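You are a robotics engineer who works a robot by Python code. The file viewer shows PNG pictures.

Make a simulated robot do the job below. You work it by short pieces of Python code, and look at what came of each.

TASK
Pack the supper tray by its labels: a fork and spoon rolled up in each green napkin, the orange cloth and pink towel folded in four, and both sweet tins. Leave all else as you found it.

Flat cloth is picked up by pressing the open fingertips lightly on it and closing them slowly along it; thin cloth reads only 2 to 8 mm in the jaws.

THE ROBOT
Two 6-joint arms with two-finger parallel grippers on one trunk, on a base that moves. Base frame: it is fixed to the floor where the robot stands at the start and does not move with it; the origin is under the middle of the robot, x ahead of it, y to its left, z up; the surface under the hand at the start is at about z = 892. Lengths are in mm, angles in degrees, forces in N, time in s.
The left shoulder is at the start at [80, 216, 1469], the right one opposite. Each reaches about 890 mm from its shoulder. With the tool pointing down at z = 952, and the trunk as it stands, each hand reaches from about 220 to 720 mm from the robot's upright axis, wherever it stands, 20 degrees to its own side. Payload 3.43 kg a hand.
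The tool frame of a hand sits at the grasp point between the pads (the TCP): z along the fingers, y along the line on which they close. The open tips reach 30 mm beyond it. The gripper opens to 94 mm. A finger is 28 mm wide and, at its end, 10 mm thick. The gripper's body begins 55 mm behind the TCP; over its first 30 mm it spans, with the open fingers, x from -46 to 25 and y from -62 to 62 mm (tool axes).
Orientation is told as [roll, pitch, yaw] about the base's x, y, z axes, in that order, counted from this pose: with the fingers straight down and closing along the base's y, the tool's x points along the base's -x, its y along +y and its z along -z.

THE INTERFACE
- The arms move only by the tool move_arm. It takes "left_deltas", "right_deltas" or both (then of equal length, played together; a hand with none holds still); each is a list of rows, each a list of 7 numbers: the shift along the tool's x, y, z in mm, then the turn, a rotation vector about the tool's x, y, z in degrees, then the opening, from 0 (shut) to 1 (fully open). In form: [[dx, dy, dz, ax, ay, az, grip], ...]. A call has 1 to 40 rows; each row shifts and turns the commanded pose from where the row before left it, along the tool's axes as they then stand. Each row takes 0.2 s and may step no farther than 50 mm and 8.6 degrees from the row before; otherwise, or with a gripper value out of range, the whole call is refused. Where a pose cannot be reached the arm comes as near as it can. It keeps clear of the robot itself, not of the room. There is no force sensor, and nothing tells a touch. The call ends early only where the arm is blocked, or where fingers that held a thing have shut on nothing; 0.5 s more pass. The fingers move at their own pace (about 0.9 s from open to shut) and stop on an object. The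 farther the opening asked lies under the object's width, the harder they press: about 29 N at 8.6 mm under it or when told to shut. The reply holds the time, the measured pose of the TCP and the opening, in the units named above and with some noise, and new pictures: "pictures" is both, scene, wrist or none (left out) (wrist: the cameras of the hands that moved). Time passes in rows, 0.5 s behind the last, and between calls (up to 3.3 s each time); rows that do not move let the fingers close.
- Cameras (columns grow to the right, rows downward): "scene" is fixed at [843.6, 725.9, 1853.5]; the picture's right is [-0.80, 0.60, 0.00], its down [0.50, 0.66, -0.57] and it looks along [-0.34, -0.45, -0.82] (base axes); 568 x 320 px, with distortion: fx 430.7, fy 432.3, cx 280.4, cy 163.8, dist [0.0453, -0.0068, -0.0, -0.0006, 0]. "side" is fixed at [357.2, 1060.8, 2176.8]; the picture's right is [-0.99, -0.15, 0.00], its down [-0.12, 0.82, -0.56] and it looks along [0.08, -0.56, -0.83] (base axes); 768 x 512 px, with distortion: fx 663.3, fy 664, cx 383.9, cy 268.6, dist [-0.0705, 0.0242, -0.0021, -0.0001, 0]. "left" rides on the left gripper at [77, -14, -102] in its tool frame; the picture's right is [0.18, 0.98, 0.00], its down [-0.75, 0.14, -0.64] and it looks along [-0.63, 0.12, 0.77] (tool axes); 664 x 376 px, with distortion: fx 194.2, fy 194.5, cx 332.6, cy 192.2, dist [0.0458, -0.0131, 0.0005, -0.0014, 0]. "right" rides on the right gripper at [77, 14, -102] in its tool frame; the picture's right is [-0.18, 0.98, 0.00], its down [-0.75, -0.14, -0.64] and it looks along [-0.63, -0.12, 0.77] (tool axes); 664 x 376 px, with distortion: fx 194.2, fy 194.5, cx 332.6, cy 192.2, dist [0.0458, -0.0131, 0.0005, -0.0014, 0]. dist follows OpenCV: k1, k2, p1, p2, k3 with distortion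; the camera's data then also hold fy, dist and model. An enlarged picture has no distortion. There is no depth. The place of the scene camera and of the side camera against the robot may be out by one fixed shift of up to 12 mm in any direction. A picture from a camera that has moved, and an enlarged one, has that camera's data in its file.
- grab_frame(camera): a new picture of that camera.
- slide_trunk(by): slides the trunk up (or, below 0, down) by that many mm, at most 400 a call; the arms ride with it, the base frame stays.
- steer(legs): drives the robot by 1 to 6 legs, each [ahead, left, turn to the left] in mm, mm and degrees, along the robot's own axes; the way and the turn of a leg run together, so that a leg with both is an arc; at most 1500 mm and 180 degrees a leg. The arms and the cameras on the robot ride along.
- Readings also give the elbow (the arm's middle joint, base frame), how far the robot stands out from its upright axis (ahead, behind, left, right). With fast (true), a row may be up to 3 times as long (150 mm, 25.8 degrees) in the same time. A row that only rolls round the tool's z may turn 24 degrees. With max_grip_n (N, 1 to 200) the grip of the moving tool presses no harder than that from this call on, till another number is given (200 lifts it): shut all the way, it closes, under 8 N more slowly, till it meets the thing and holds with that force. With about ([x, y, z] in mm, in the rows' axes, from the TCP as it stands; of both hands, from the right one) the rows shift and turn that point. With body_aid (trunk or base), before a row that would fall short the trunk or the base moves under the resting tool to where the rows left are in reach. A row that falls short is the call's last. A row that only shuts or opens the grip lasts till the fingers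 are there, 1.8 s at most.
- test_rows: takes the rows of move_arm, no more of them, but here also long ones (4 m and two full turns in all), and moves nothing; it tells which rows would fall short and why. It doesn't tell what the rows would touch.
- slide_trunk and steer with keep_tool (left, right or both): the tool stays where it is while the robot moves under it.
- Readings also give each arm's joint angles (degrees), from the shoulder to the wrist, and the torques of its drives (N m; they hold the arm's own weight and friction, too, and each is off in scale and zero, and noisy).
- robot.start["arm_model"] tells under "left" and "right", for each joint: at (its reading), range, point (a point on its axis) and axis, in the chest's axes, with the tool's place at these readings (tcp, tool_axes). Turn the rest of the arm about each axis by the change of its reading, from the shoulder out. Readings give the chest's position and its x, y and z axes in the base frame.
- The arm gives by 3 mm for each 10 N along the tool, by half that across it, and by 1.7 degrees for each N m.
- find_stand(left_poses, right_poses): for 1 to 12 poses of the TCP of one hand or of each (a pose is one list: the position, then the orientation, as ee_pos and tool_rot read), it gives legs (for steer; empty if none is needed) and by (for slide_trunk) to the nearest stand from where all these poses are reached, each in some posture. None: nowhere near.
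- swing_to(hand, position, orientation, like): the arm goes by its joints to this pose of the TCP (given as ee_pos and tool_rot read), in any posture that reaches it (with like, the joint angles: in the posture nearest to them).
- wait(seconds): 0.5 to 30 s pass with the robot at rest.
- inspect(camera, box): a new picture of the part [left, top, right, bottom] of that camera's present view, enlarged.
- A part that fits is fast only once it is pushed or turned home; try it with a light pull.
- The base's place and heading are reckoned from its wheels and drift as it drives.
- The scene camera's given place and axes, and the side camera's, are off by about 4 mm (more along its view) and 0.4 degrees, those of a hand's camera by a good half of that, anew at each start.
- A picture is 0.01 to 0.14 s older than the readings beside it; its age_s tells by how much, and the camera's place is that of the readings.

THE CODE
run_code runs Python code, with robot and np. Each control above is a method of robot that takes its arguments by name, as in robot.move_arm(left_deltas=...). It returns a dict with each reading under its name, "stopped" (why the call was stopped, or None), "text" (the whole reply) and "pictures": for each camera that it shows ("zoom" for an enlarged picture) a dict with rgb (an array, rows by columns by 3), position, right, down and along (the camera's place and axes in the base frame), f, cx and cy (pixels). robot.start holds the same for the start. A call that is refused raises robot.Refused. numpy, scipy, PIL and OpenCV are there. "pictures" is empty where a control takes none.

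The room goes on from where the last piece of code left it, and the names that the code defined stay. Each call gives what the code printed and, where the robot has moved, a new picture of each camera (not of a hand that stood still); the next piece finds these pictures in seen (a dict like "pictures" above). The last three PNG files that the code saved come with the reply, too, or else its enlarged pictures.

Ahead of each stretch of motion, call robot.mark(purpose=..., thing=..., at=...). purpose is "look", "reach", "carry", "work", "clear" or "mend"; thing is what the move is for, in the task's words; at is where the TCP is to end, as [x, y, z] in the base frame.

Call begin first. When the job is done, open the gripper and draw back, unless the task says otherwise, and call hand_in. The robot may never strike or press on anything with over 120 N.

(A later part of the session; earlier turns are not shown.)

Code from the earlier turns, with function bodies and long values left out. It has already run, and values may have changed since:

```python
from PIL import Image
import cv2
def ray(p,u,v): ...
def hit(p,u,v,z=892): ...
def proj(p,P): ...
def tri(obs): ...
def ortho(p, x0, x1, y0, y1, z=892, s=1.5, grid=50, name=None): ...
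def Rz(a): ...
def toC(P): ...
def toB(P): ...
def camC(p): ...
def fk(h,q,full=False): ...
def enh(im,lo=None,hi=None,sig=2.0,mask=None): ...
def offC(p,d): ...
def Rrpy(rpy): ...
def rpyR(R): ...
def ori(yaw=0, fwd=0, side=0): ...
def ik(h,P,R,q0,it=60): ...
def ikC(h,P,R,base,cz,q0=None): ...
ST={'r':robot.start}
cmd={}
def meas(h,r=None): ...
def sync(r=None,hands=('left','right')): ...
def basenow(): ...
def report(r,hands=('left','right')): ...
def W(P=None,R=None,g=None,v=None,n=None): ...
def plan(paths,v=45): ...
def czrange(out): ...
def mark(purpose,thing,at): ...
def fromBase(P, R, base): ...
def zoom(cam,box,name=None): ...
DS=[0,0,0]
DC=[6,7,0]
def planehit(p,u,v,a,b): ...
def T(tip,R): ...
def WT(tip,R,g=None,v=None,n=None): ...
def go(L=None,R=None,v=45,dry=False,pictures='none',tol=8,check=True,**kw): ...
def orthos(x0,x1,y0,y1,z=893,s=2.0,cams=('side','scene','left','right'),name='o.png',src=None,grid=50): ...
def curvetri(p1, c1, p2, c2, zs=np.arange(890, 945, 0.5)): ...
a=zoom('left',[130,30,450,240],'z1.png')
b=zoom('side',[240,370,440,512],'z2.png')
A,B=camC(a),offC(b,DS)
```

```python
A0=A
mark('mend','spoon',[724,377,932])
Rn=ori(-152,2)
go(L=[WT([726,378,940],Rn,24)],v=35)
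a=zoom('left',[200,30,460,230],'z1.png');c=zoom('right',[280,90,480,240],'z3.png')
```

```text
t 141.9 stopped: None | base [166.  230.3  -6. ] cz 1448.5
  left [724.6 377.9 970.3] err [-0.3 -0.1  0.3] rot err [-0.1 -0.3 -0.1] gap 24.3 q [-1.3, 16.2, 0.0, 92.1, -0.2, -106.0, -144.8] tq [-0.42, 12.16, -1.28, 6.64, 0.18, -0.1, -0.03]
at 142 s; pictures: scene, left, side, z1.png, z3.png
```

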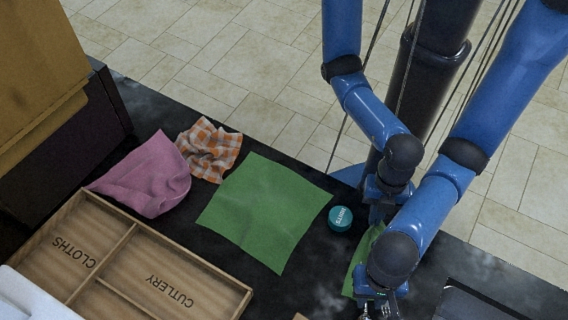

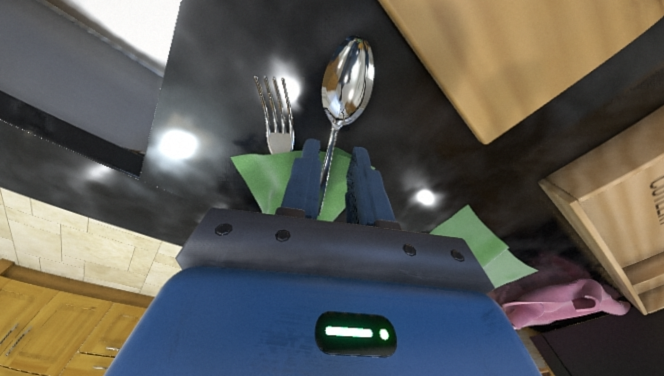

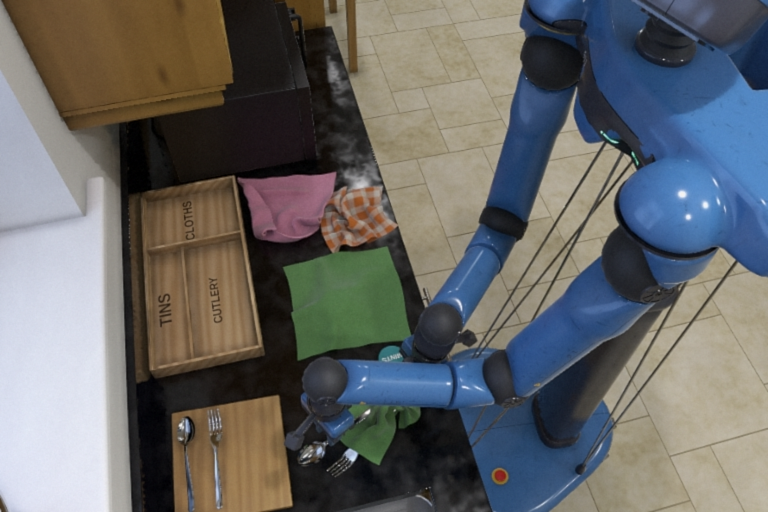

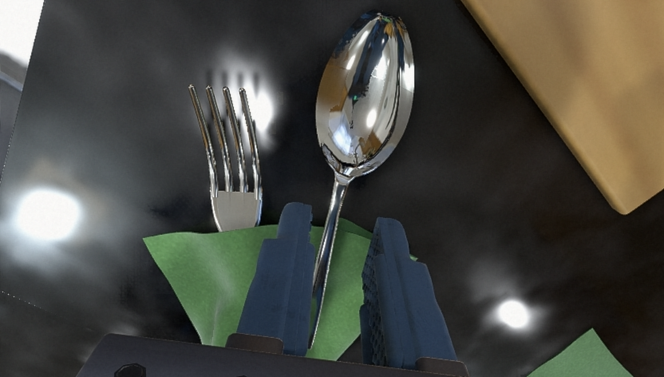

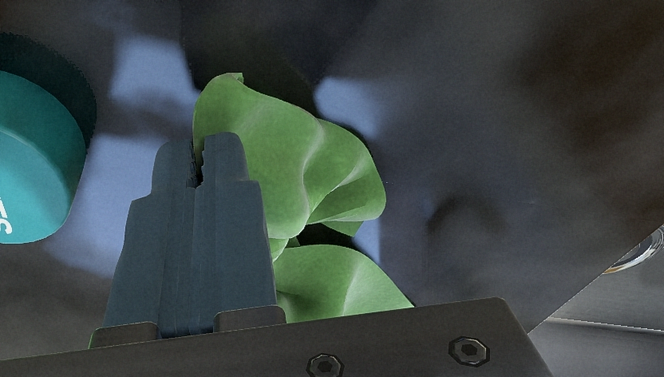

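```python
A=camC(a)
print('neck',tri([(A0,314,234),(A,342,180)]),'tip',tri([(A0,375,149),(A,381,13)]))
print('handle');curvetri(A0,[(305,246),(295,259),(285,273),(275,288),(265,303)],A,[(342,180),(333,215),(326,250),(319,285),(314,320),(310,345)])
print('cloth corner',tri([(A0,124,204),(A,143,238)]))
print('cloth edge');curvetri(A0,[(198,228),(237,237),(275,249),(305,257)],A,[(143,238),(180,232),(220,232),(275,225),(315,226),(340,228),(370,240),(415,258)])
```

```text
neck (array([736.4, 382.7, 899.9]), [0.1, 0.1]) tip (array([793.9, 410.8, 899.4]), [0.2, 0.2])
handle
   (305, 246) [730.1 380.8 906.5] 0.0
   (295, 259) [716.4 373.6 902. ] 0.1
   (285, 273) [699.7 364.2 895.5] 0.0
   (275, 288) [687.  357.8 897.5] 0.0
   (265, 303) [666.  345.6 890. ] 0.2
cloth corner (array([644.2, 445.5, 892.1]), [0.5, 0.5])
cloth edge
   (198, 228) [674.2 415.4 896. ] 0.1
   (237, 237) [688.6 399.3 893. ] 0.5
   (275, 249) [702.4 380.3 890. ] 0.4
   (305, 257) [716.2 366.4 890. ] 7.0
at 142 s; pictures: none, as the robot has not moved
```

```python
Rn=ori(-153,0)
go(L=[WT([729,379,896.5],Rn,22,v=18)])
go(L=[W(g=0)],max_grip_n=25)
assert 4<ST['r']['left_finger_gap']<9
Rb=ori(-92,3)
go(L=[WT([740,381,935],ori(-146,2),v=20),WT([855,385,932],ori(-95,3)),WT([862,385,908],Rb,v=14)])
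go(L=[W(g=24)])
mark('mend','fork',[700,430,970])
go(L=[WT([852,390,935],ori(-94,3),30,v=20),WT([704,432,938],ori(-150,3),40)])
a=zoom('left',[200,30,460,230],'z1.png');b=zoom('side',[290,380,440,512],'z2.png')
```

```text
t 143.1 stopped: None | base [166.  230.3  -6. ] cz 1448.5
  left [728.4 379.2 926.3] err [-0.6  0.2 -0.2] rot err [-0.   0.1 -0.1] gap 21.3 q [-1.0, 17.2, 0.0, 82.7, 0.1, -100.0, -146.0] tq [-0.14, 12.13, -1.03, 6.26, 0.04, -0.06, -0.06]
t 144.1 stopped: None | base [166.  230.3  -6. ] cz 1448.5
  left [728.9 379.3 926.7] err [-0.1  0.3  0.2] rot err [-0.   0.1 -0.1] gap 5.9 q [-1.0, 17.2, 0.0, 82.7, 0.1, -100.0, -146.0] tq [-0.01, 12.53, -0.99, 6.27, 0.04, 0.01, -0.05]
t 146.9 stopped: None | base [166.  230.3  -6. ] cz 1448.5
  left [860.4 384.9 938.5] err [ 0.  -0.1  0.5] rot err [ 0.1 -0.  -0.1] gap 5.8 q [1.0, 41.3, 0.0, 45.0, -0.4, -83.3, -87.0] tq [0.73, 18.1, -1.02, 5.56, -0.02, 0.07, -0.12]
t 147.9 stopped: None | base [166.  230.3  -6. ] cz 1448.5
  left [860.  384.8 937.4] err [-0.5 -0.2 -0.6] rot err [ 0.1 -0.  -0.1] gap 23.8 q [0.9, 41.1, 0.0, 45.1, -0.4, -83.3, -87.0] tq [-0.23, 18.12, -0.92, 6.47, 0.04, 0.0, -0.1]
t 150.3 stopped: None | base [166.  230.3  -6. ] cz 1448.5
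  left [702.1 431.3 967.9] err [-0.3 -0.7 -0.1] rot err [-0.   0.2 -0.1] gap 38.7 q [5.4, 11.7, 0.0, 97.9, 0.0, -106.8, -149.5] tq [-0.09, 11.81, -1.1, 5.67, -0.01, -0.11, -0.05]
at 151 s; pictures: scene, left, side, z1.png, z2.png
```

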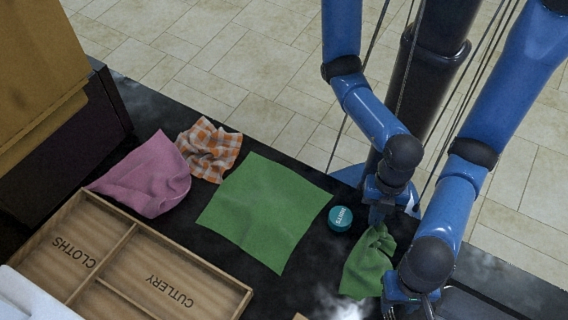

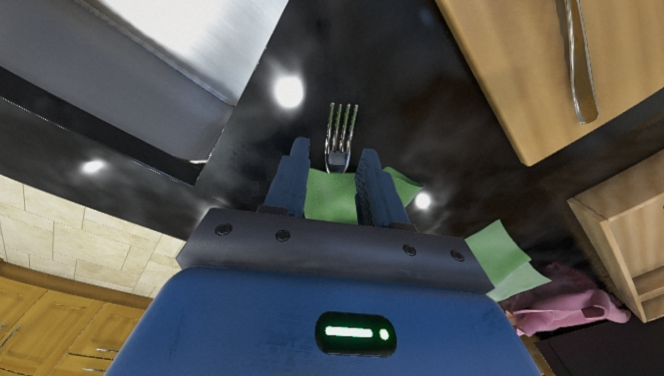

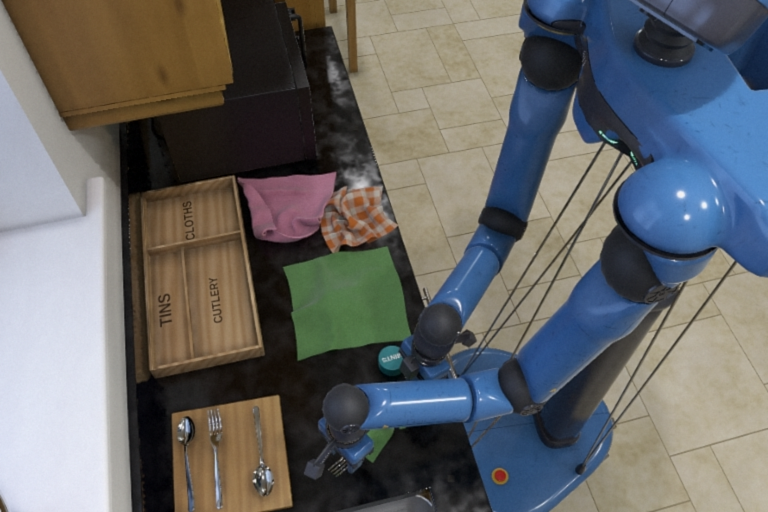

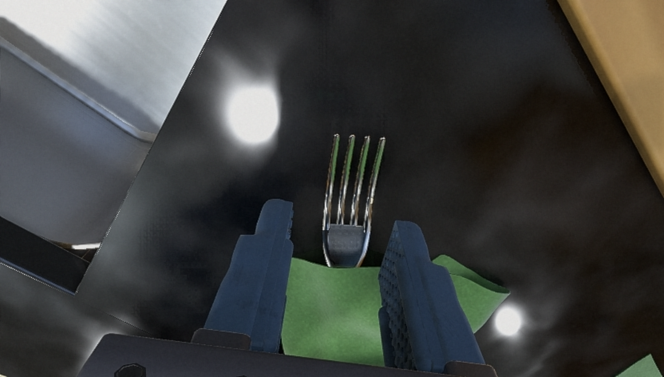

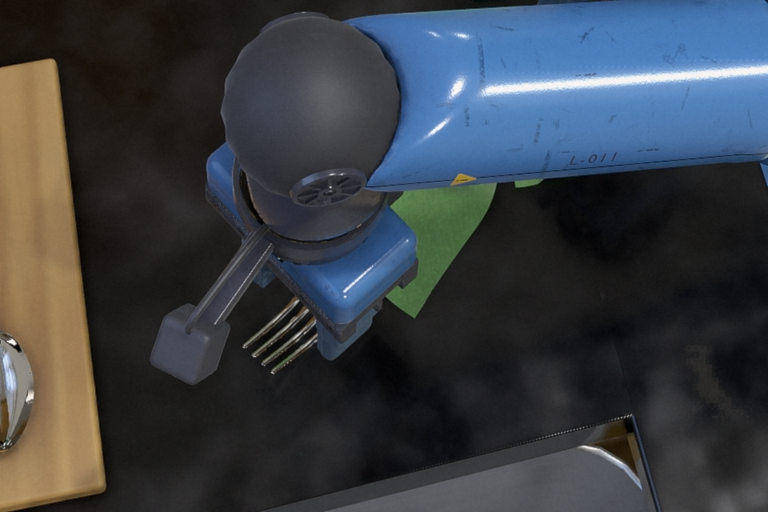

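```python
Rk=ori(-148,0)
go(L=[WT([716,433.5,893.2],Rk,36,v=18)])
go(L=[W(g=0)],max_grip_n=15)
assert 15<ST['r']['left_finger_gap']<28
go(L=[WT([724,438.5,897],Rk),WT([775,470,899],Rk)],R=[WT([530,306,928],ori(20,12)),WT([478,275,945],ori(20,16))],v=12)
a=zoom('scene',[320,200,450,320],'z1.png');b=zoom('side',[270,360,450,512],'z2.png');c=zoom('right',[250,80,480,240],'z3.png')
```

```text
t 151.9 stopped: None | base [166.  230.3  -6. ] cz 1448.5
  left [716.  433.1 923.2] err [-0.  -0.4  0. ] rot err [0.1 0.4 0.2] gap 35.8 q [5.7, 14.7, 0.0, 85.8, -0.1, -100.8, -147.4] tq [0.08, 11.71, -1.05, 6.33, 0.1, -0.1, -0.1]
t 153.8 stopped: None | base [166.  230.3  -6. ] cz 1448.5
  left [715.3 432.7 923.3] err [-0.7 -0.8  0.1] rot err [-0.2  0.2  0.2] gap 23.7 q [5.7, 14.4, 0.0, 86.1, 0.2, -100.7, -147.4] tq [-0.53, 10.86, -1.14, 6.15, 0.1, -0.22, -0.07]
right hand would fall short: row 5, 6, 7, 8 (row 5: the arm would meet the robot's body; short by 8.0 mm and 1.0 degrees; no clear posture reaches the last pose from here; it does with the base 0.0 mm ahead and 100.0 to the left; it does with the tool turned by [-10.0, 11.0, -1.0] degrees about the base axes; with body_aid the robot looks for a place from which the rows are in reach) {'left': [(0, 1369, 1509), (3, 1369, 1509), (6, 1349, 1509), (8, 1349, 1509)], 'right': [(0, 1369, 1509), (3, 1369, 1509), (6, 1389, 1509), (8, 1389, 1509)]}
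Traceback (most recent call last):
  File "code65", line 6, in <module>
    go(L=[WT([724,438.5,897],Rk),WT([775,470,899],Rk)],R=[WT([530,306,928],ori(20,12)),WT([478,275,945],ori(20,16))],v=12)
    ~~^^^^^^^^^^^^^^^^^^^^^^^^^^^^^^^^^^^^^^^^^^^^^^^^^^^^^^^^^^^^^^^^^^^^^^^^^^^^^^^^^^^^^^^^^^^^^^^^^^^^^^^^^^^^^^^^^^^^
  File "code19", line 19, in go
    print(tx,czrange(out));raise RuntimeError('out of reach, nothing moved')
                           ^^^^^^^^^^^^^^^^^^^^^^^^^^^^^^^^^^^^^^^^^^^^^^^^^
RuntimeError: out of reach, nothing moved
at 154 s; pictures: scene, left, side
```

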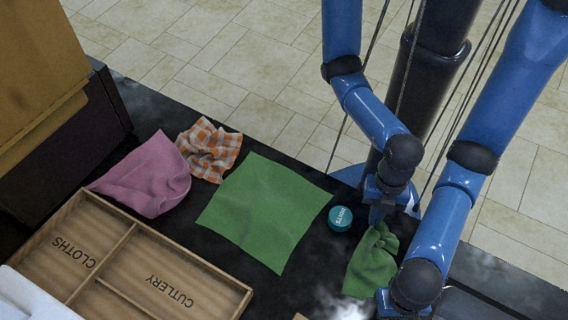

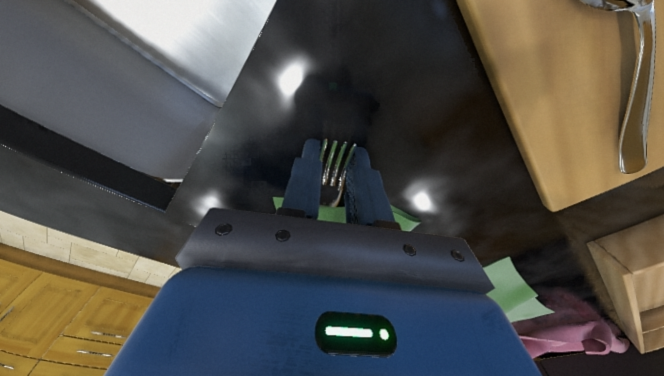

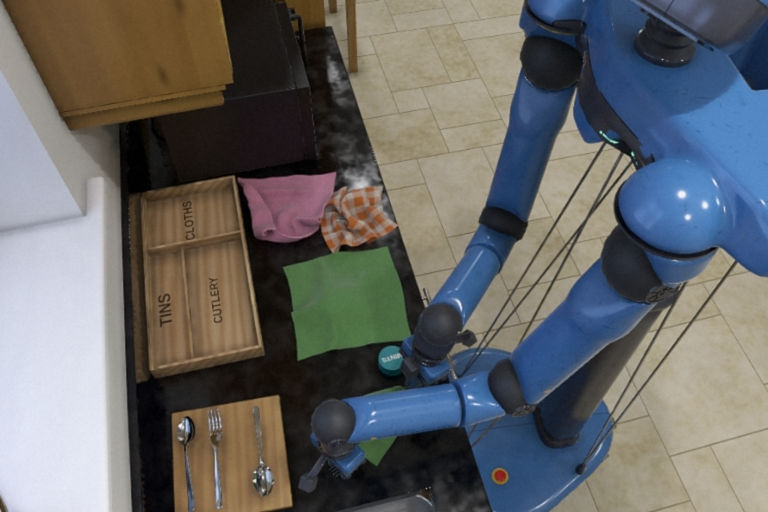

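```python
go(L=[WT([724,438.5,897],Rk),WT([780,473,900],Rk)],R=[WT([535,303,930],ori(20,10)),WT([518,245,955],ori(20,10))],v=12)
a=zoom('scene',[320,200,450,320],'z1.png');b=zoom('side',[270,360,450,512],'z2.png');c=zoom('right',[250,80,480,240],'z3.png')
```

```text
t 155.6 stopped: None | base [166.  230.3  -6. ] cz 1448.5
  left [779.2 472.1 930.3] err [-0.8 -0.9  0.3] rot err [-0.1  0.1  0.1] gap 23.7 q [10.1, 25.6, 0.0, 70.7, 0.1, -96.3, -151.9] tq [-0.01, 14.93, -1.13, 6.48, -0.01, -0.07, -0.01]
  right [512.7 243.8 985.9] err [-0.1 -1.2  1.4] rot err [0.  0.1 0.2] gap 2.9 q [-49.3, 0.8, 0.0, 114.3, -7.1, -107.7, 20.4] tq [0.04, 9.28, -0.15, 6.61, -0.2, -0.01, 0.02]
at 156 s; pictures: scene, right, left, side, z1.png, z2.png, z3.png
```

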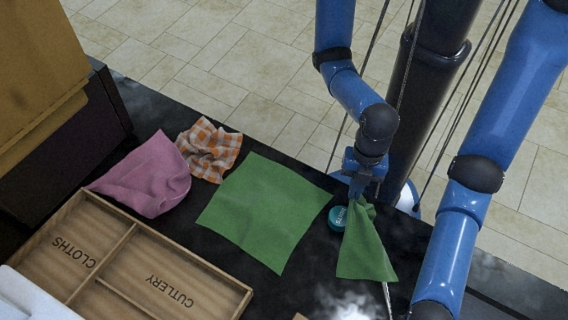

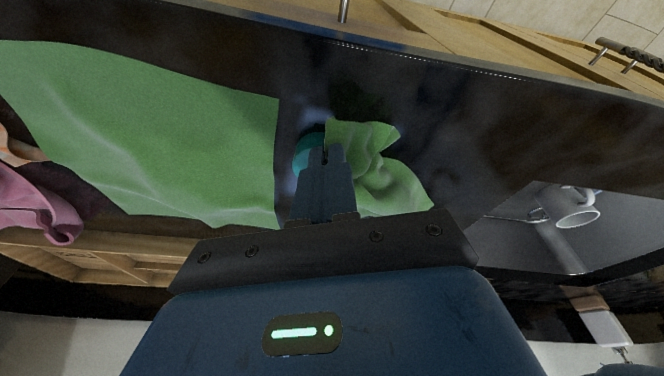

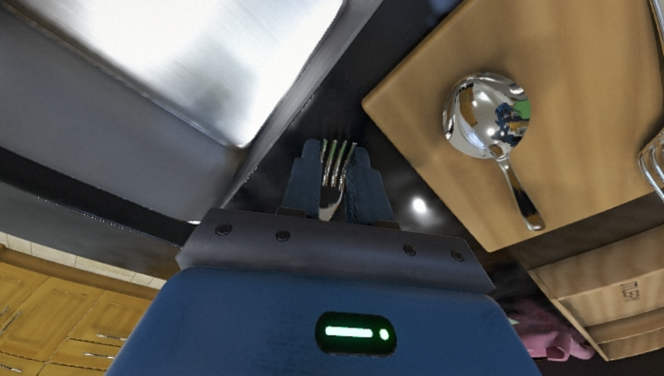

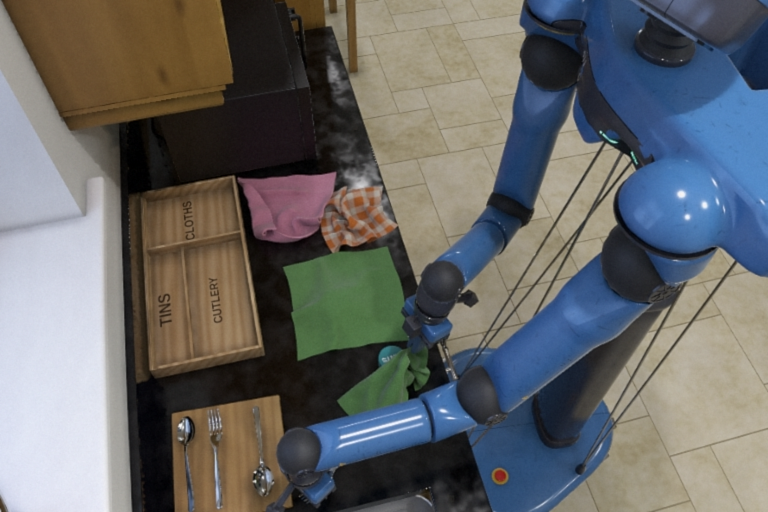

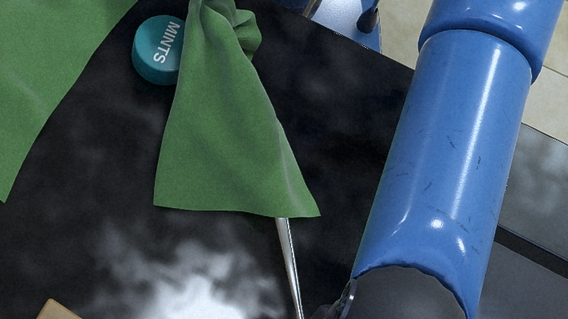

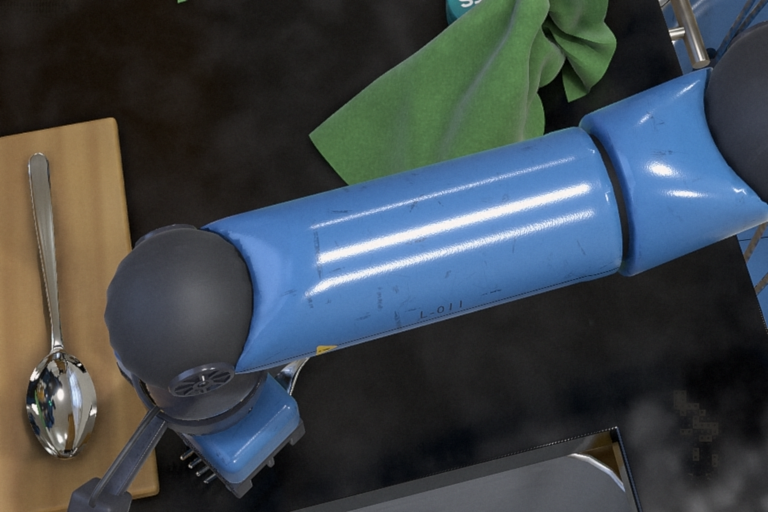

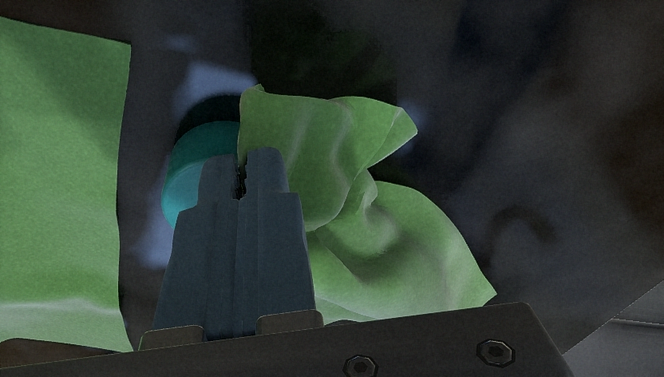

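```python
mark('mend','green napkin',[535,315,935])
go(L=[WT([780,473,897],Rk,n=2),WT([780,473,894.5],Rk)],R=[WT([520,290,940],ori(20,10)),WT([528,322,910],ori(20,9))],v=25)
mark('clear','green napkin',[525,345,985])
go(L=[W(g=40)],R=[W(g=34)],max_grip_n=25)
go(L=[WT([778,472,935],ori(-140,3),50),WT([700,470,975],ori(-60,10),70)],R=[WT([524,324,945],ori(28,10),34),WT([535,330,960],ori(88,8),28)],v=30)
def drive(X,Y,hd):
    b,cz=basenow();d=Rz(-b[2])@np.array([X-b[0],Y-b[1],0]);th=hd-b[2]
    leg=Rz(-th/2)@d/np.sinc(np.radians(th/2)/np.pi)
    r=robot.steer(legs=[[float(leg[0]),float(leg[1]),float(th)]]);sync(r);report(r);return r
mark('reach','green napkin',[535,160,990])
r=drive(166,60,-6)
```

```text
t 157.0 stopped: None | base [166.  230.3  -6. ] cz 1448.5
  left [778.8 472.7 924. ] err [-1.2 -0.3 -0.5] rot err [-0.1  0.1  0.1] gap 23.7 q [10.2, 25.5, 0.0, 69.7, 0.0, -95.3, -152.0] tq [-0.48, 15.22, -0.99, 6.82, 0.14, -0.04, -0.03]
  right [523.  321.7 940.5] err [-0.3 -0.3  0.9] rot err [-0.1 -0.1  0.2] gap 2.9 q [-55.9, 9.2, 0.0, 95.8, -7.0, -99.0, 28.2] tq [0.69, 11.5, -0.2, 7.28, -0.07, 0.16, -0.03]
t 157.7 stopped: None | base [166.  230.3  -6. ] cz 1448.5
  left [778.7 472.4 924.1] err [-1.3 -0.6 -0.4] rot err [-0.1  0.1  0.1] gap 39.7 q [10.2, 25.6, 0.0, 69.6, 0.1, -95.2, -152.0] tq [-0.01, 15.11, -1.03, 6.33, 0.08, -0.09, -0.08]
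  right [522.2 321.2 940.3] err [-1.1 -0.8  0.7] rot err [ 0.  -0.   0.2] gap 33.9 q [-55.9, 9.2, 0.0, 95.8, -7.0, -99.0, 28.3] tq [0.48, 11.76, -0.25, 7.14, -0.16, 0.03, 0.0]
t 160.7 stopped: None | base [166.  230.3  -6. ] cz 1448.5
  left [ 693.8  469.4 1004.1] err [-0.9 -0.6 -0.4] rot err [ 0.1 -0.1  0.1] gap 69.8 q [10.9, 8.3, 0.0, 108.7, 0.7, -106.9, -64.5] tq [0.09, 10.41, -0.97, 5.63, 0.09, 0.03, -0.07]
  right [530.3 328.8 991.3] err [-0.5 -1.2  1.6] rot err [0.  0.2 0.1] gap 27.8 q [-55.3, 13.0, 0.0, 100.1, -6.2, -107.8, -41.0] tq [0.11, 12.51, -0.13, 6.94, -0.21, 0.1, 0.06]
t 162.3 stopped: None | base [166.9  60.   -5.9] cz 1448.5
  left [ 694.5  302.5 1003.9] err [0. 0. 0.] rot err [0. 0. 0.] gap 69.8 q [11.0, 8.3, 0.0, 108.7, 0.9, -107.0, -64.6] tq [-0.01, 10.23, -1.13, 5.78, 0.17, 0.13, -0.1]
  right [531.2 162.2 990.5] err [0. 0. 0.] rot err [0. 0. 0.] gap 27.8 q [-55.3, 13.1, 0.0, 100.0, -6.2, -107.7, -40.9] tq [0.12, 12.91, -0.19, 6.65, -0.25, -0.07, 0.04]
at 162 s; pictures: scene, right, left, side
```

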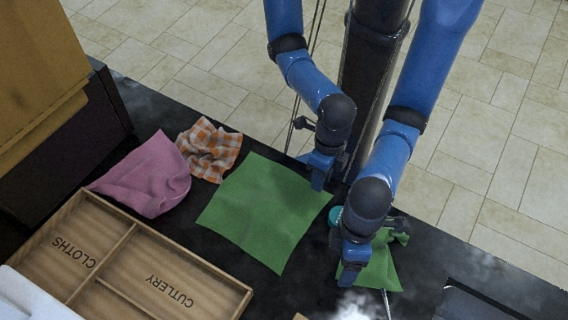

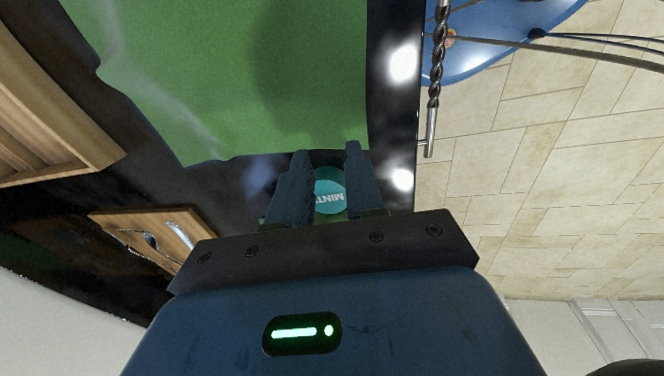

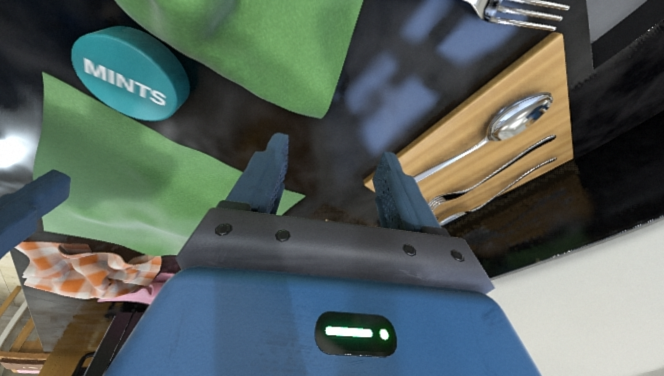

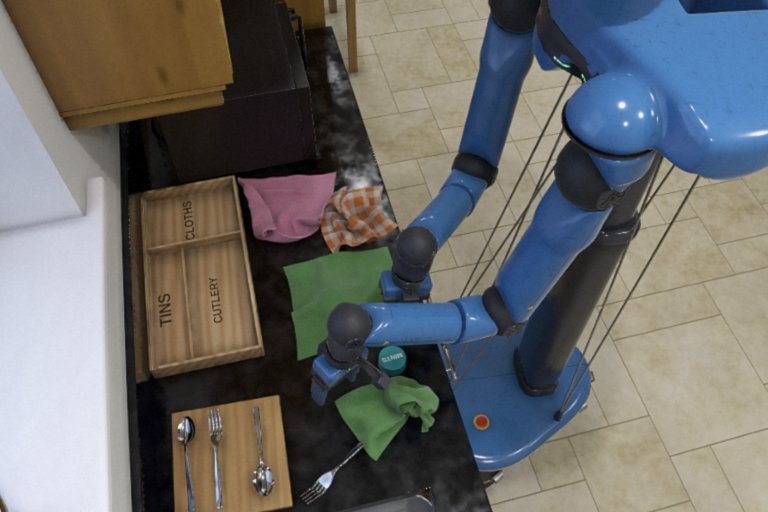

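```python
c=zoom('right',[90,90,410,230],'z1.png');b=zoom('left',[20,20,340,230],'z2.png');a=zoom('side',[320,340,460,480],'z3.png')
```

```text
at 162 s; pictures: z1.png, z2.png, z3.png
```

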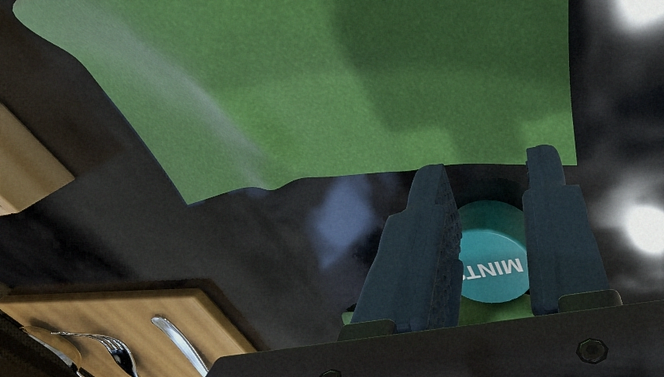

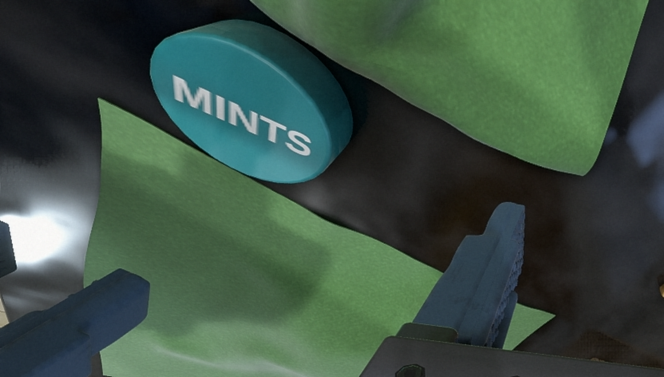

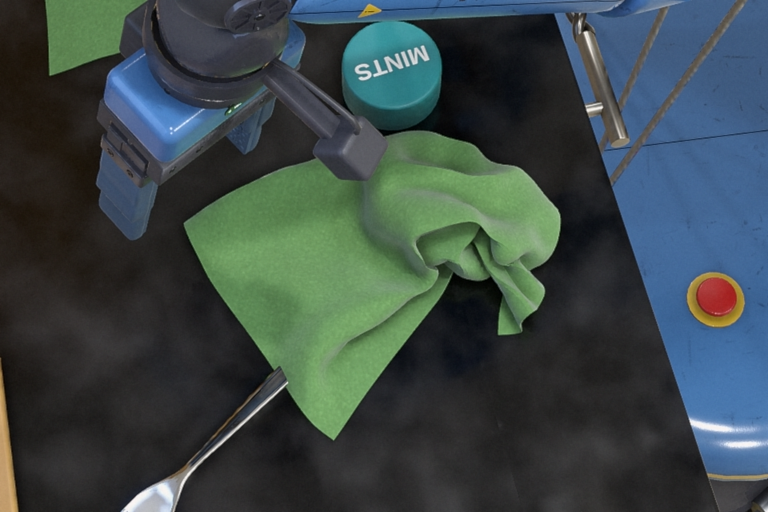

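```python
C_,B,A=camC(c),camC(b),camC(a)
print('FL',hit(C_,189,205),hit(B,556,316),'(760.2,185)')
print('NL',hit(C_,576,165),hit(B,99,98),'(507.7,192.6)')
print('tray',hit(C_,75,178),'(828.6,154.8)')
print('L corner',hit(B,585,175,895),hit(A,184,224,895))
print('tinA top',hit(A,392,63,919),[hit(A,*uv,919) for uv in [(343,63),(441,63),(392,21),(392,105)]])
RR0=ori(89,0)
go(R=[WT([523,175,891.3],RR0,28)],dry=True)
```

```text
FL [760.3 186.6 892. ] [761.  186.2 892. ] (760.2,185)
NL [509.8 194.2 892. ] [507.4 193.6 892. ] (507.7,192.6)
tray [828.7 156.3 892. ] (828.6,154.8)
L corner [701.6 299.1 895. ] [701.2 297.3 895. ]
tinA top [564.5 237.5 919. ] [array([592.3, 230.9, 919. ]), array([536.7, 244.1, 919. ]), array([558. , 210.8, 919. ]), array([570.9, 263.6, 919. ])]
rows 2 cz now 1448.5 {'right': [(0, 1409, 1509), (2, 1369, 1509)]}
every row is in reach
at 162 s; pictures: scene, side
```

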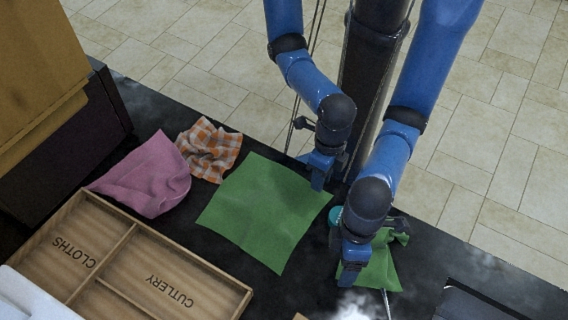

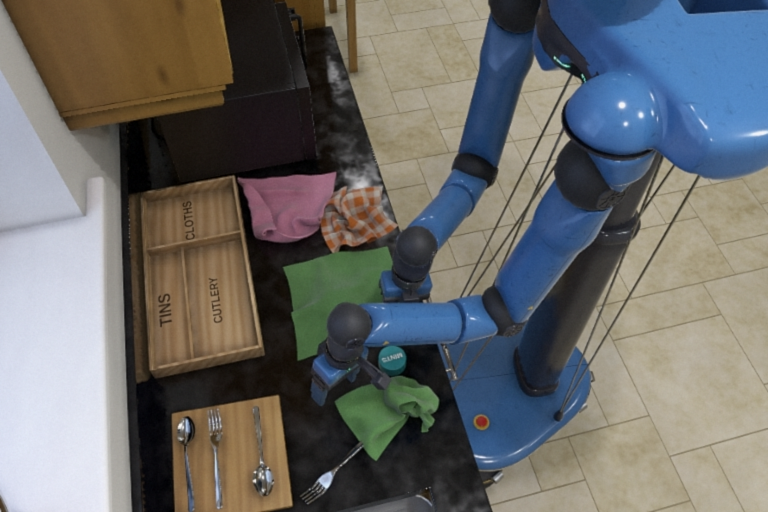

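```python
def avgzoom(cam,box,n=6):
    zs_=[zoom(cam,box) for i in range(n)];z=dict(zs_[0]);z['rgb']=np.mean([q['rgb'].astype('f4') for q in zs_],0).astype('f4');return z
def enh2(im,sig=1.5):
    g=cv2.GaussianBlur(im.astype('f4').mean(2),(0,0),sig)
    m=(im[...,1]-im[...,0]>15)&(im[...,1]-im[...,2]>15)
    lo,hi=np.percentile(g[m],[8,99.5]);o=(np.clip((g-lo)/(hi-lo),0,1)*255).astype('u1');o=np.dstack([o]*3)
    return o
p1=offC(avgzoom('scene',[185,140,345,285]),DC);p2=offC(avgzoom('side',[275,240,420,365]),DS)
ims=[]
for p in (p1,p2):
    o=enh2(ortho(p,480,780,-90,210,z=917,s=2,grid=0))
    for x in range(500,780,50): cv2.putText(o,str(x),(2,(780-x)*2),0,0.4,(255,255,0),1);cv2.line(o,(30,(780-x)*2),(45,(780-x)*2),(255,255,0),1)
    for y in range(-50,210,50): cv2.putText(o,str(y),((210-y)*2,12),0,0.4,(255,255,0),1);cv2.line(o,((210-y)*2,15),((210-y)*2,30),(255,255,0),1)
    ims.append(o)
Image.fromarray(np.hstack(ims)).save('o.png')
```

```text
at 162 s; pictures: o.png
```

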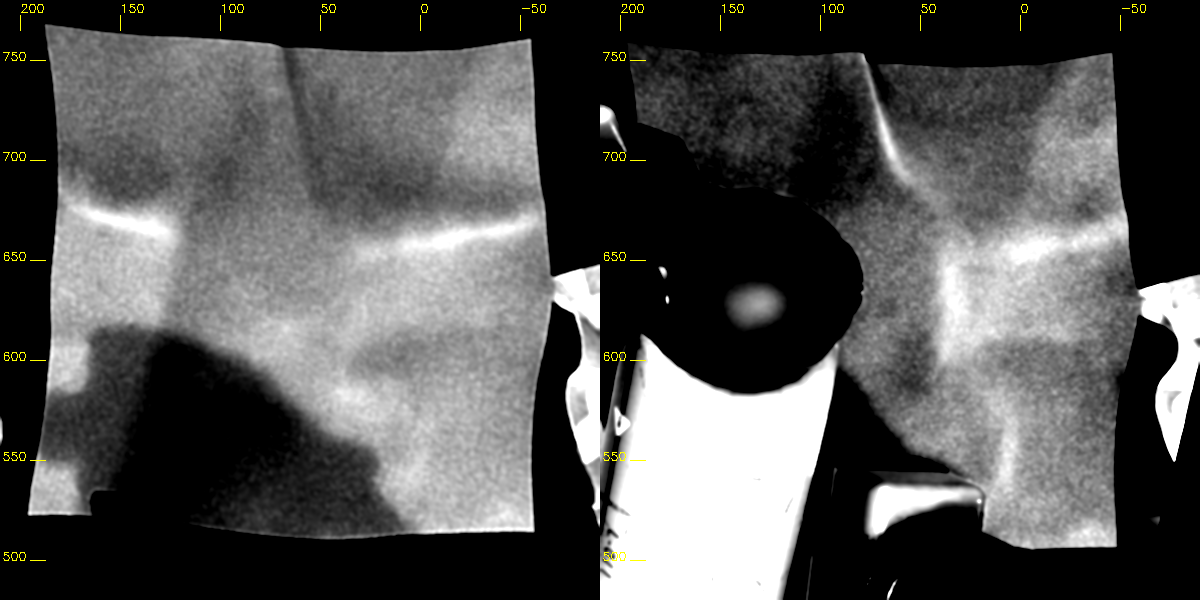

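```python
RL0,RR0=ori(-90,0),ori(90,0)
mark('reach','green napkin',[726,160,922])
go(L=[WT([722,180,945],ori(-88,3),40),WT([726,160,892],RL0,40,v=20)],R=[WT([715,-25,950],ori(90,3),40),WT([721,-38,892],RR0,40,v=20)])
mark('work','green napkin',[774,160,922])
go(L=[WT([774,161,892],RL0)],R=[WT([769,-39,892],RR0)],v=10)
mark('reach','spoon',[862,385,960])
go(L=[WT([778,170,935],ori(-90,3),32,v=25),WT([855,375,940],ori(-92,6),24)],R=[WT([768,-45,930],ori(90,2),32,v=25),WT([750,-110,965],ori(90,6),28)])
orthos(520,880,-120,240,z=893,s=1.7,cams=('side','scene'))
b=zoom('left',[200,0,460,220],'z2.png')
```

```text
t 165.2 stopped: None | base [169.5  57.7  -5.9] cz 1448.6
  left [725.7 156.2 923.5] err [-0.3 -3.8  1.5] rot err [ 0.4 -0.2  0.1] gap 39.7 q [-7.6, 18.1, 0.0, 80.8, -0.4, -98.8, -76.3] tq [-0.02, 11.38, -0.87, 5.56, 0.07, -0.25, -0.11]
  right [720.8 -41.6 923.3] err [-0.2 -3.6  1.3] rot err [-0.  -0.1 -0.2] gap 39.8 q [-19.9, 25.7, 0.0, 69.1, 0.0, -94.8, -76.0] tq [-0.25, 15.16, -0.22, 5.84, -0.07, -0.09, 0.05]
t 166.7 stopped: None | base [169.5  57.7  -5.9] cz 1448.5
  left [773.2 157.5 923.5] err [-0.8 -3.5  1.5] rot err [ 0.3 -0.2  0.1] gap 39.7 q [-6.2, 26.4, 0.0, 68.1, -0.4, -94.4, -77.6] tq [0.19, 13.61, -0.93, 5.44, -0.02, 0.08, -0.05]
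  right [768.2 -42.7 923.2] err [-0.8 -3.7  1.2] rot err [ 0.   0.  -0.2] gap 39.8 q [-18.6, 35.4, 0.0, 52.9, 0.0, -88.3, -77.3] tq [0.72, 17.1, -0.06, 6.29, -0.15, 0.07, 0.01]
t 169.0 stopped: None | base [169.5  57.7  -5.9] cz 1448.5
  left [852.3 373.2 971.1] err [ 0.4 -1.8  1.3] rot err [-0.   0.1 -0. ] gap 23.4 q [16.9, 37.5, 0.0, 57.7, 1.1, -89.4, -102.8] tq [-0.31, 17.81, -1.01, 6.42, 0.01, 0.12, -0.07]
  right [ 747.1 -113.2  994.1] err [ 0.2 -3.2 -0.7] rot err [ 0.3 -0.1 -0.2] gap 29.0 q [-11.6, 25.2, 0.0, 82.6, -0.2, -101.7, -84.4] tq [0.34, 17.04, -0.11, 6.84, -0.12, 0.15, 0.0]
at 169 s; pictures: scene, right, left, side, o.png, z2.png
```

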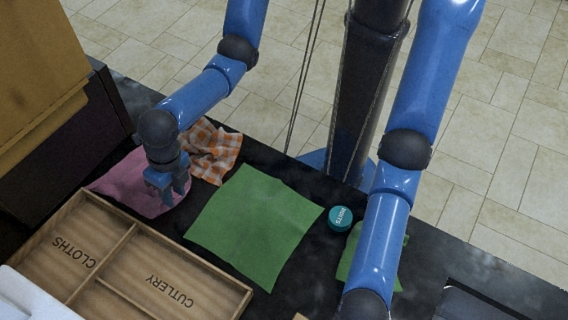

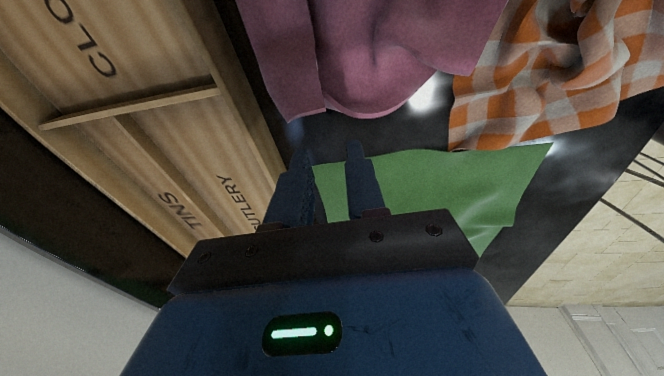

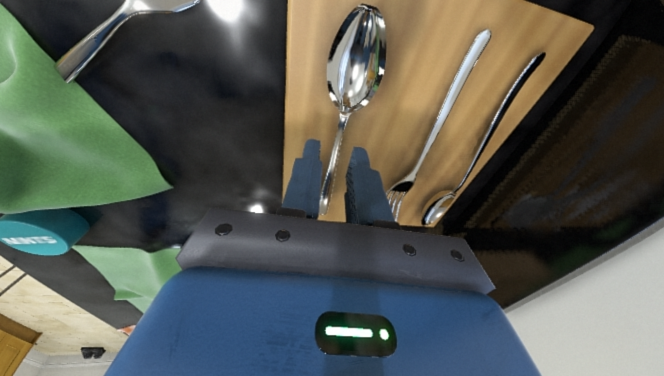

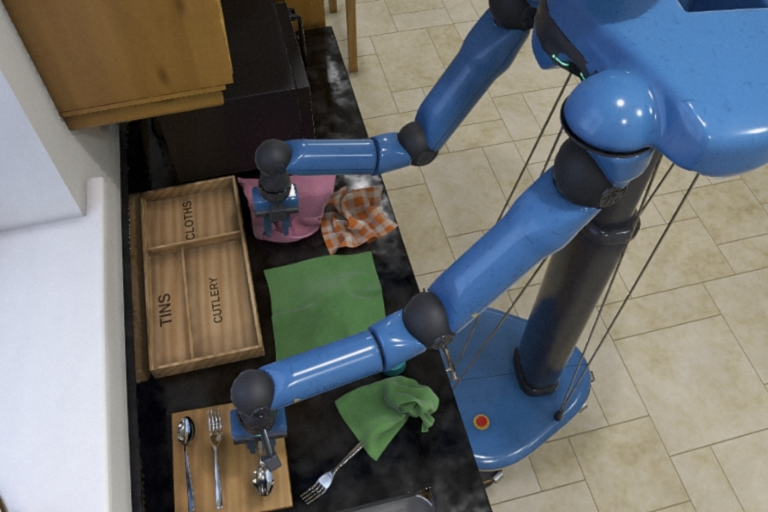

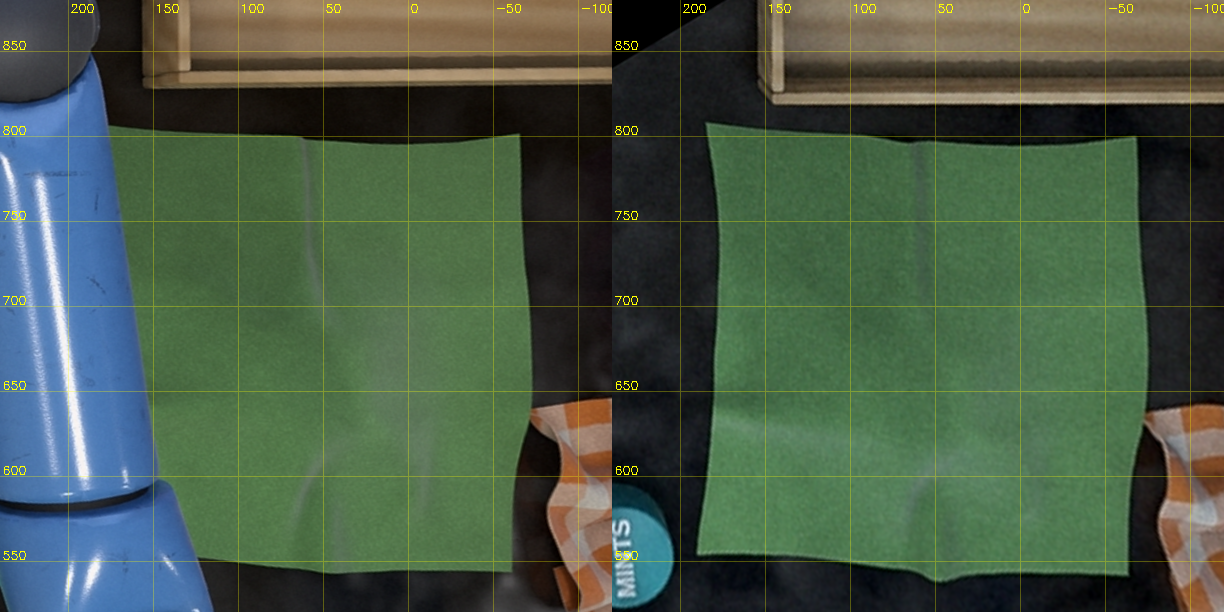

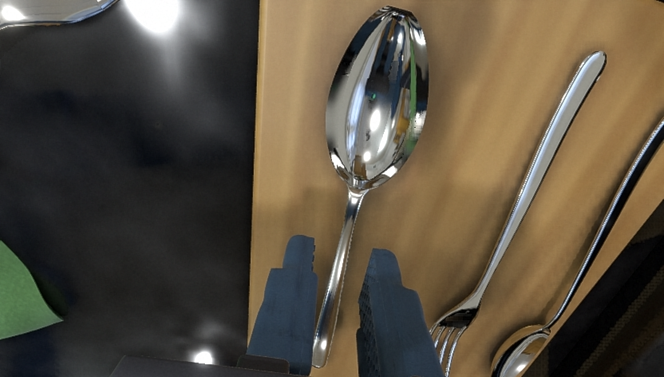

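```python
sync()
B=camC(b);a=zoom('side',[235,395,385,512],'z1.png');A=offC(a,DS)
print('spoon junction',hit(B,357,192,911),'tip',hit(B,393,8,911),'end',hit(B,320,366,905))
print('board edge',hit(B,262,0,902),hit(B,248,350,902))
```

```text
spoon junction [864.4 399.6 911. ] tip [865.  463.5 911. ] end [862.5 274.  905. ]
board edge [819.5 458.9 902. ] [812.3 284.5 902. ]
at 169 s; pictures: z1.png
```

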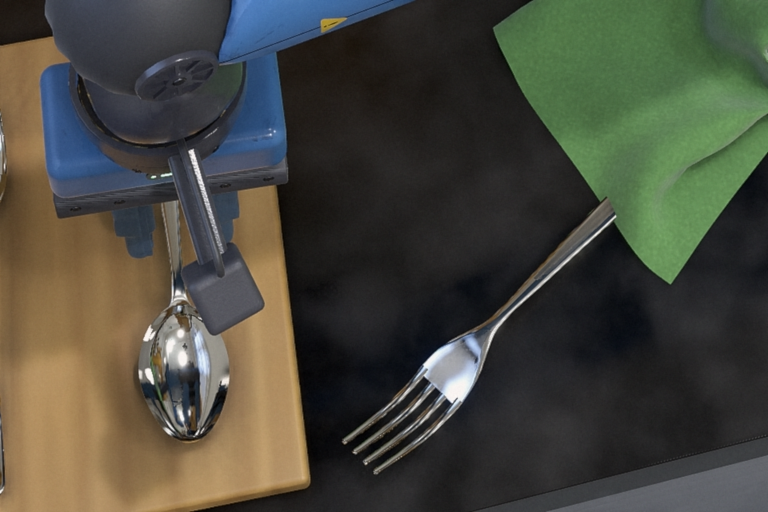

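```python
print('side: spoon',hit(A,179,300,911),hit(A,189,442,911),'fork',hit(A,497,321,902),hit(A,360,458,907),hit(A,608,208,896))
Rs=ori(-90.7,4)
go(L=[WT([864,386,907],Rs,24,v=18)])
go(L=[W(g=0)],max_grip_n=25)
assert 4<ST['r']['left_finger_gap']<9
Rp=ori(-88.3,4)
mark('carry','spoon',[718,80,928])
go(L=[WT([852,375,945],ori(-90.7,6),v=22),WT([724,100,945],ori(-88.5,7)),WT([718.5,80,899.5],Rp,v=15)])
mark('clear','spoon',[716,95,975])
go(L=[W(g=20)])
mark('reach','fork',[722,434,965])
go(L=[WT([718,92,945],ori(-80,7),24,v=20),WT([716,425,940],ori(34,6),26)])
orthos(520,880,-120,240,z=900,s=1.7,cams=('side','scene'))
b=zoom('left',[200,0,460,220],'z2.png')
```

```text
side: spoon [864.2 399.2 911. ] [868.1 462.7 911. ] fork [726.6 438.9 902. ] [796.6 485.7 907. ] [666.4 397.2 896. ]
t 170.6 stopped: None | base [169.5  57.7  -5.9] cz 1448.5
  left [862.2 385.4 937.3] err [ 0.2 -0.6  0.4] rot err [ 0.2 -0.4 -0. ] gap 23.4 q [17.8, 43.2, 0.0, 41.3, 0.7, -80.1, -102.5] tq [0.13, 19.15, -0.74, 5.96, 0.15, -0.01, -0.06]
t 171.8 stopped: None | base [169.5  57.7  -5.9] cz 1448.5
  left [861.9 385.  937.4] err [-0.  -1.   0.5] rot err [ 0.2 -0.3 -0. ] gap 5.8 q [17.7, 43.2, 0.0, 41.3, 0.7, -80.2, -102.5] tq [-0.15, 18.7, -1.12, 5.95, 0.06, 0.02, -0.06]
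t 175.3 stopped: None | base [169.5  57.7  -5.9] cz 1448.5
  left [716.   79.7 928.5] err [-0.4 -0.3 -0.9] rot err [ 0.  -0.2 -0.2] gap 5.8 q [-17.3, 18.3, 0.0, 81.4, -1.7, -95.9, -65.3] tq [0.33, 12.55, -1.22, 6.88, 0.11, -0.07, -0.14]
t 176.2 stopped: None | base [169.5  57.7  -5.9] cz 1448.5
  left [716.1  79.7 928.4] err [-0.3 -0.3 -1. ] rot err [ 0.  -0.2 -0.2] gap 19.8 q [-17.3, 18.3, 0.0, 81.3, -1.7, -95.8, -65.4] tq [0.07, 13.33, -0.86, 6.22, -0.04, 0.01, -0.1]
t 180.3 stopped: None | base [169.4  57.6  -5.9] cz 1448.5
  left [712.5 423.7 970.5] err [-0.3 -1.3  0.7] rot err [ 0.3 -0.2 -0. ] gap 26.9 q [26.6, 15.9, 0.0, 92.4, 1.9, -102.4, 13.9] tq [-0.44, 11.87, -1.12, 6.15, 0.04, 0.14, -0.09]
at 180 s; pictures: scene, left, side, o.png, z2.png
```

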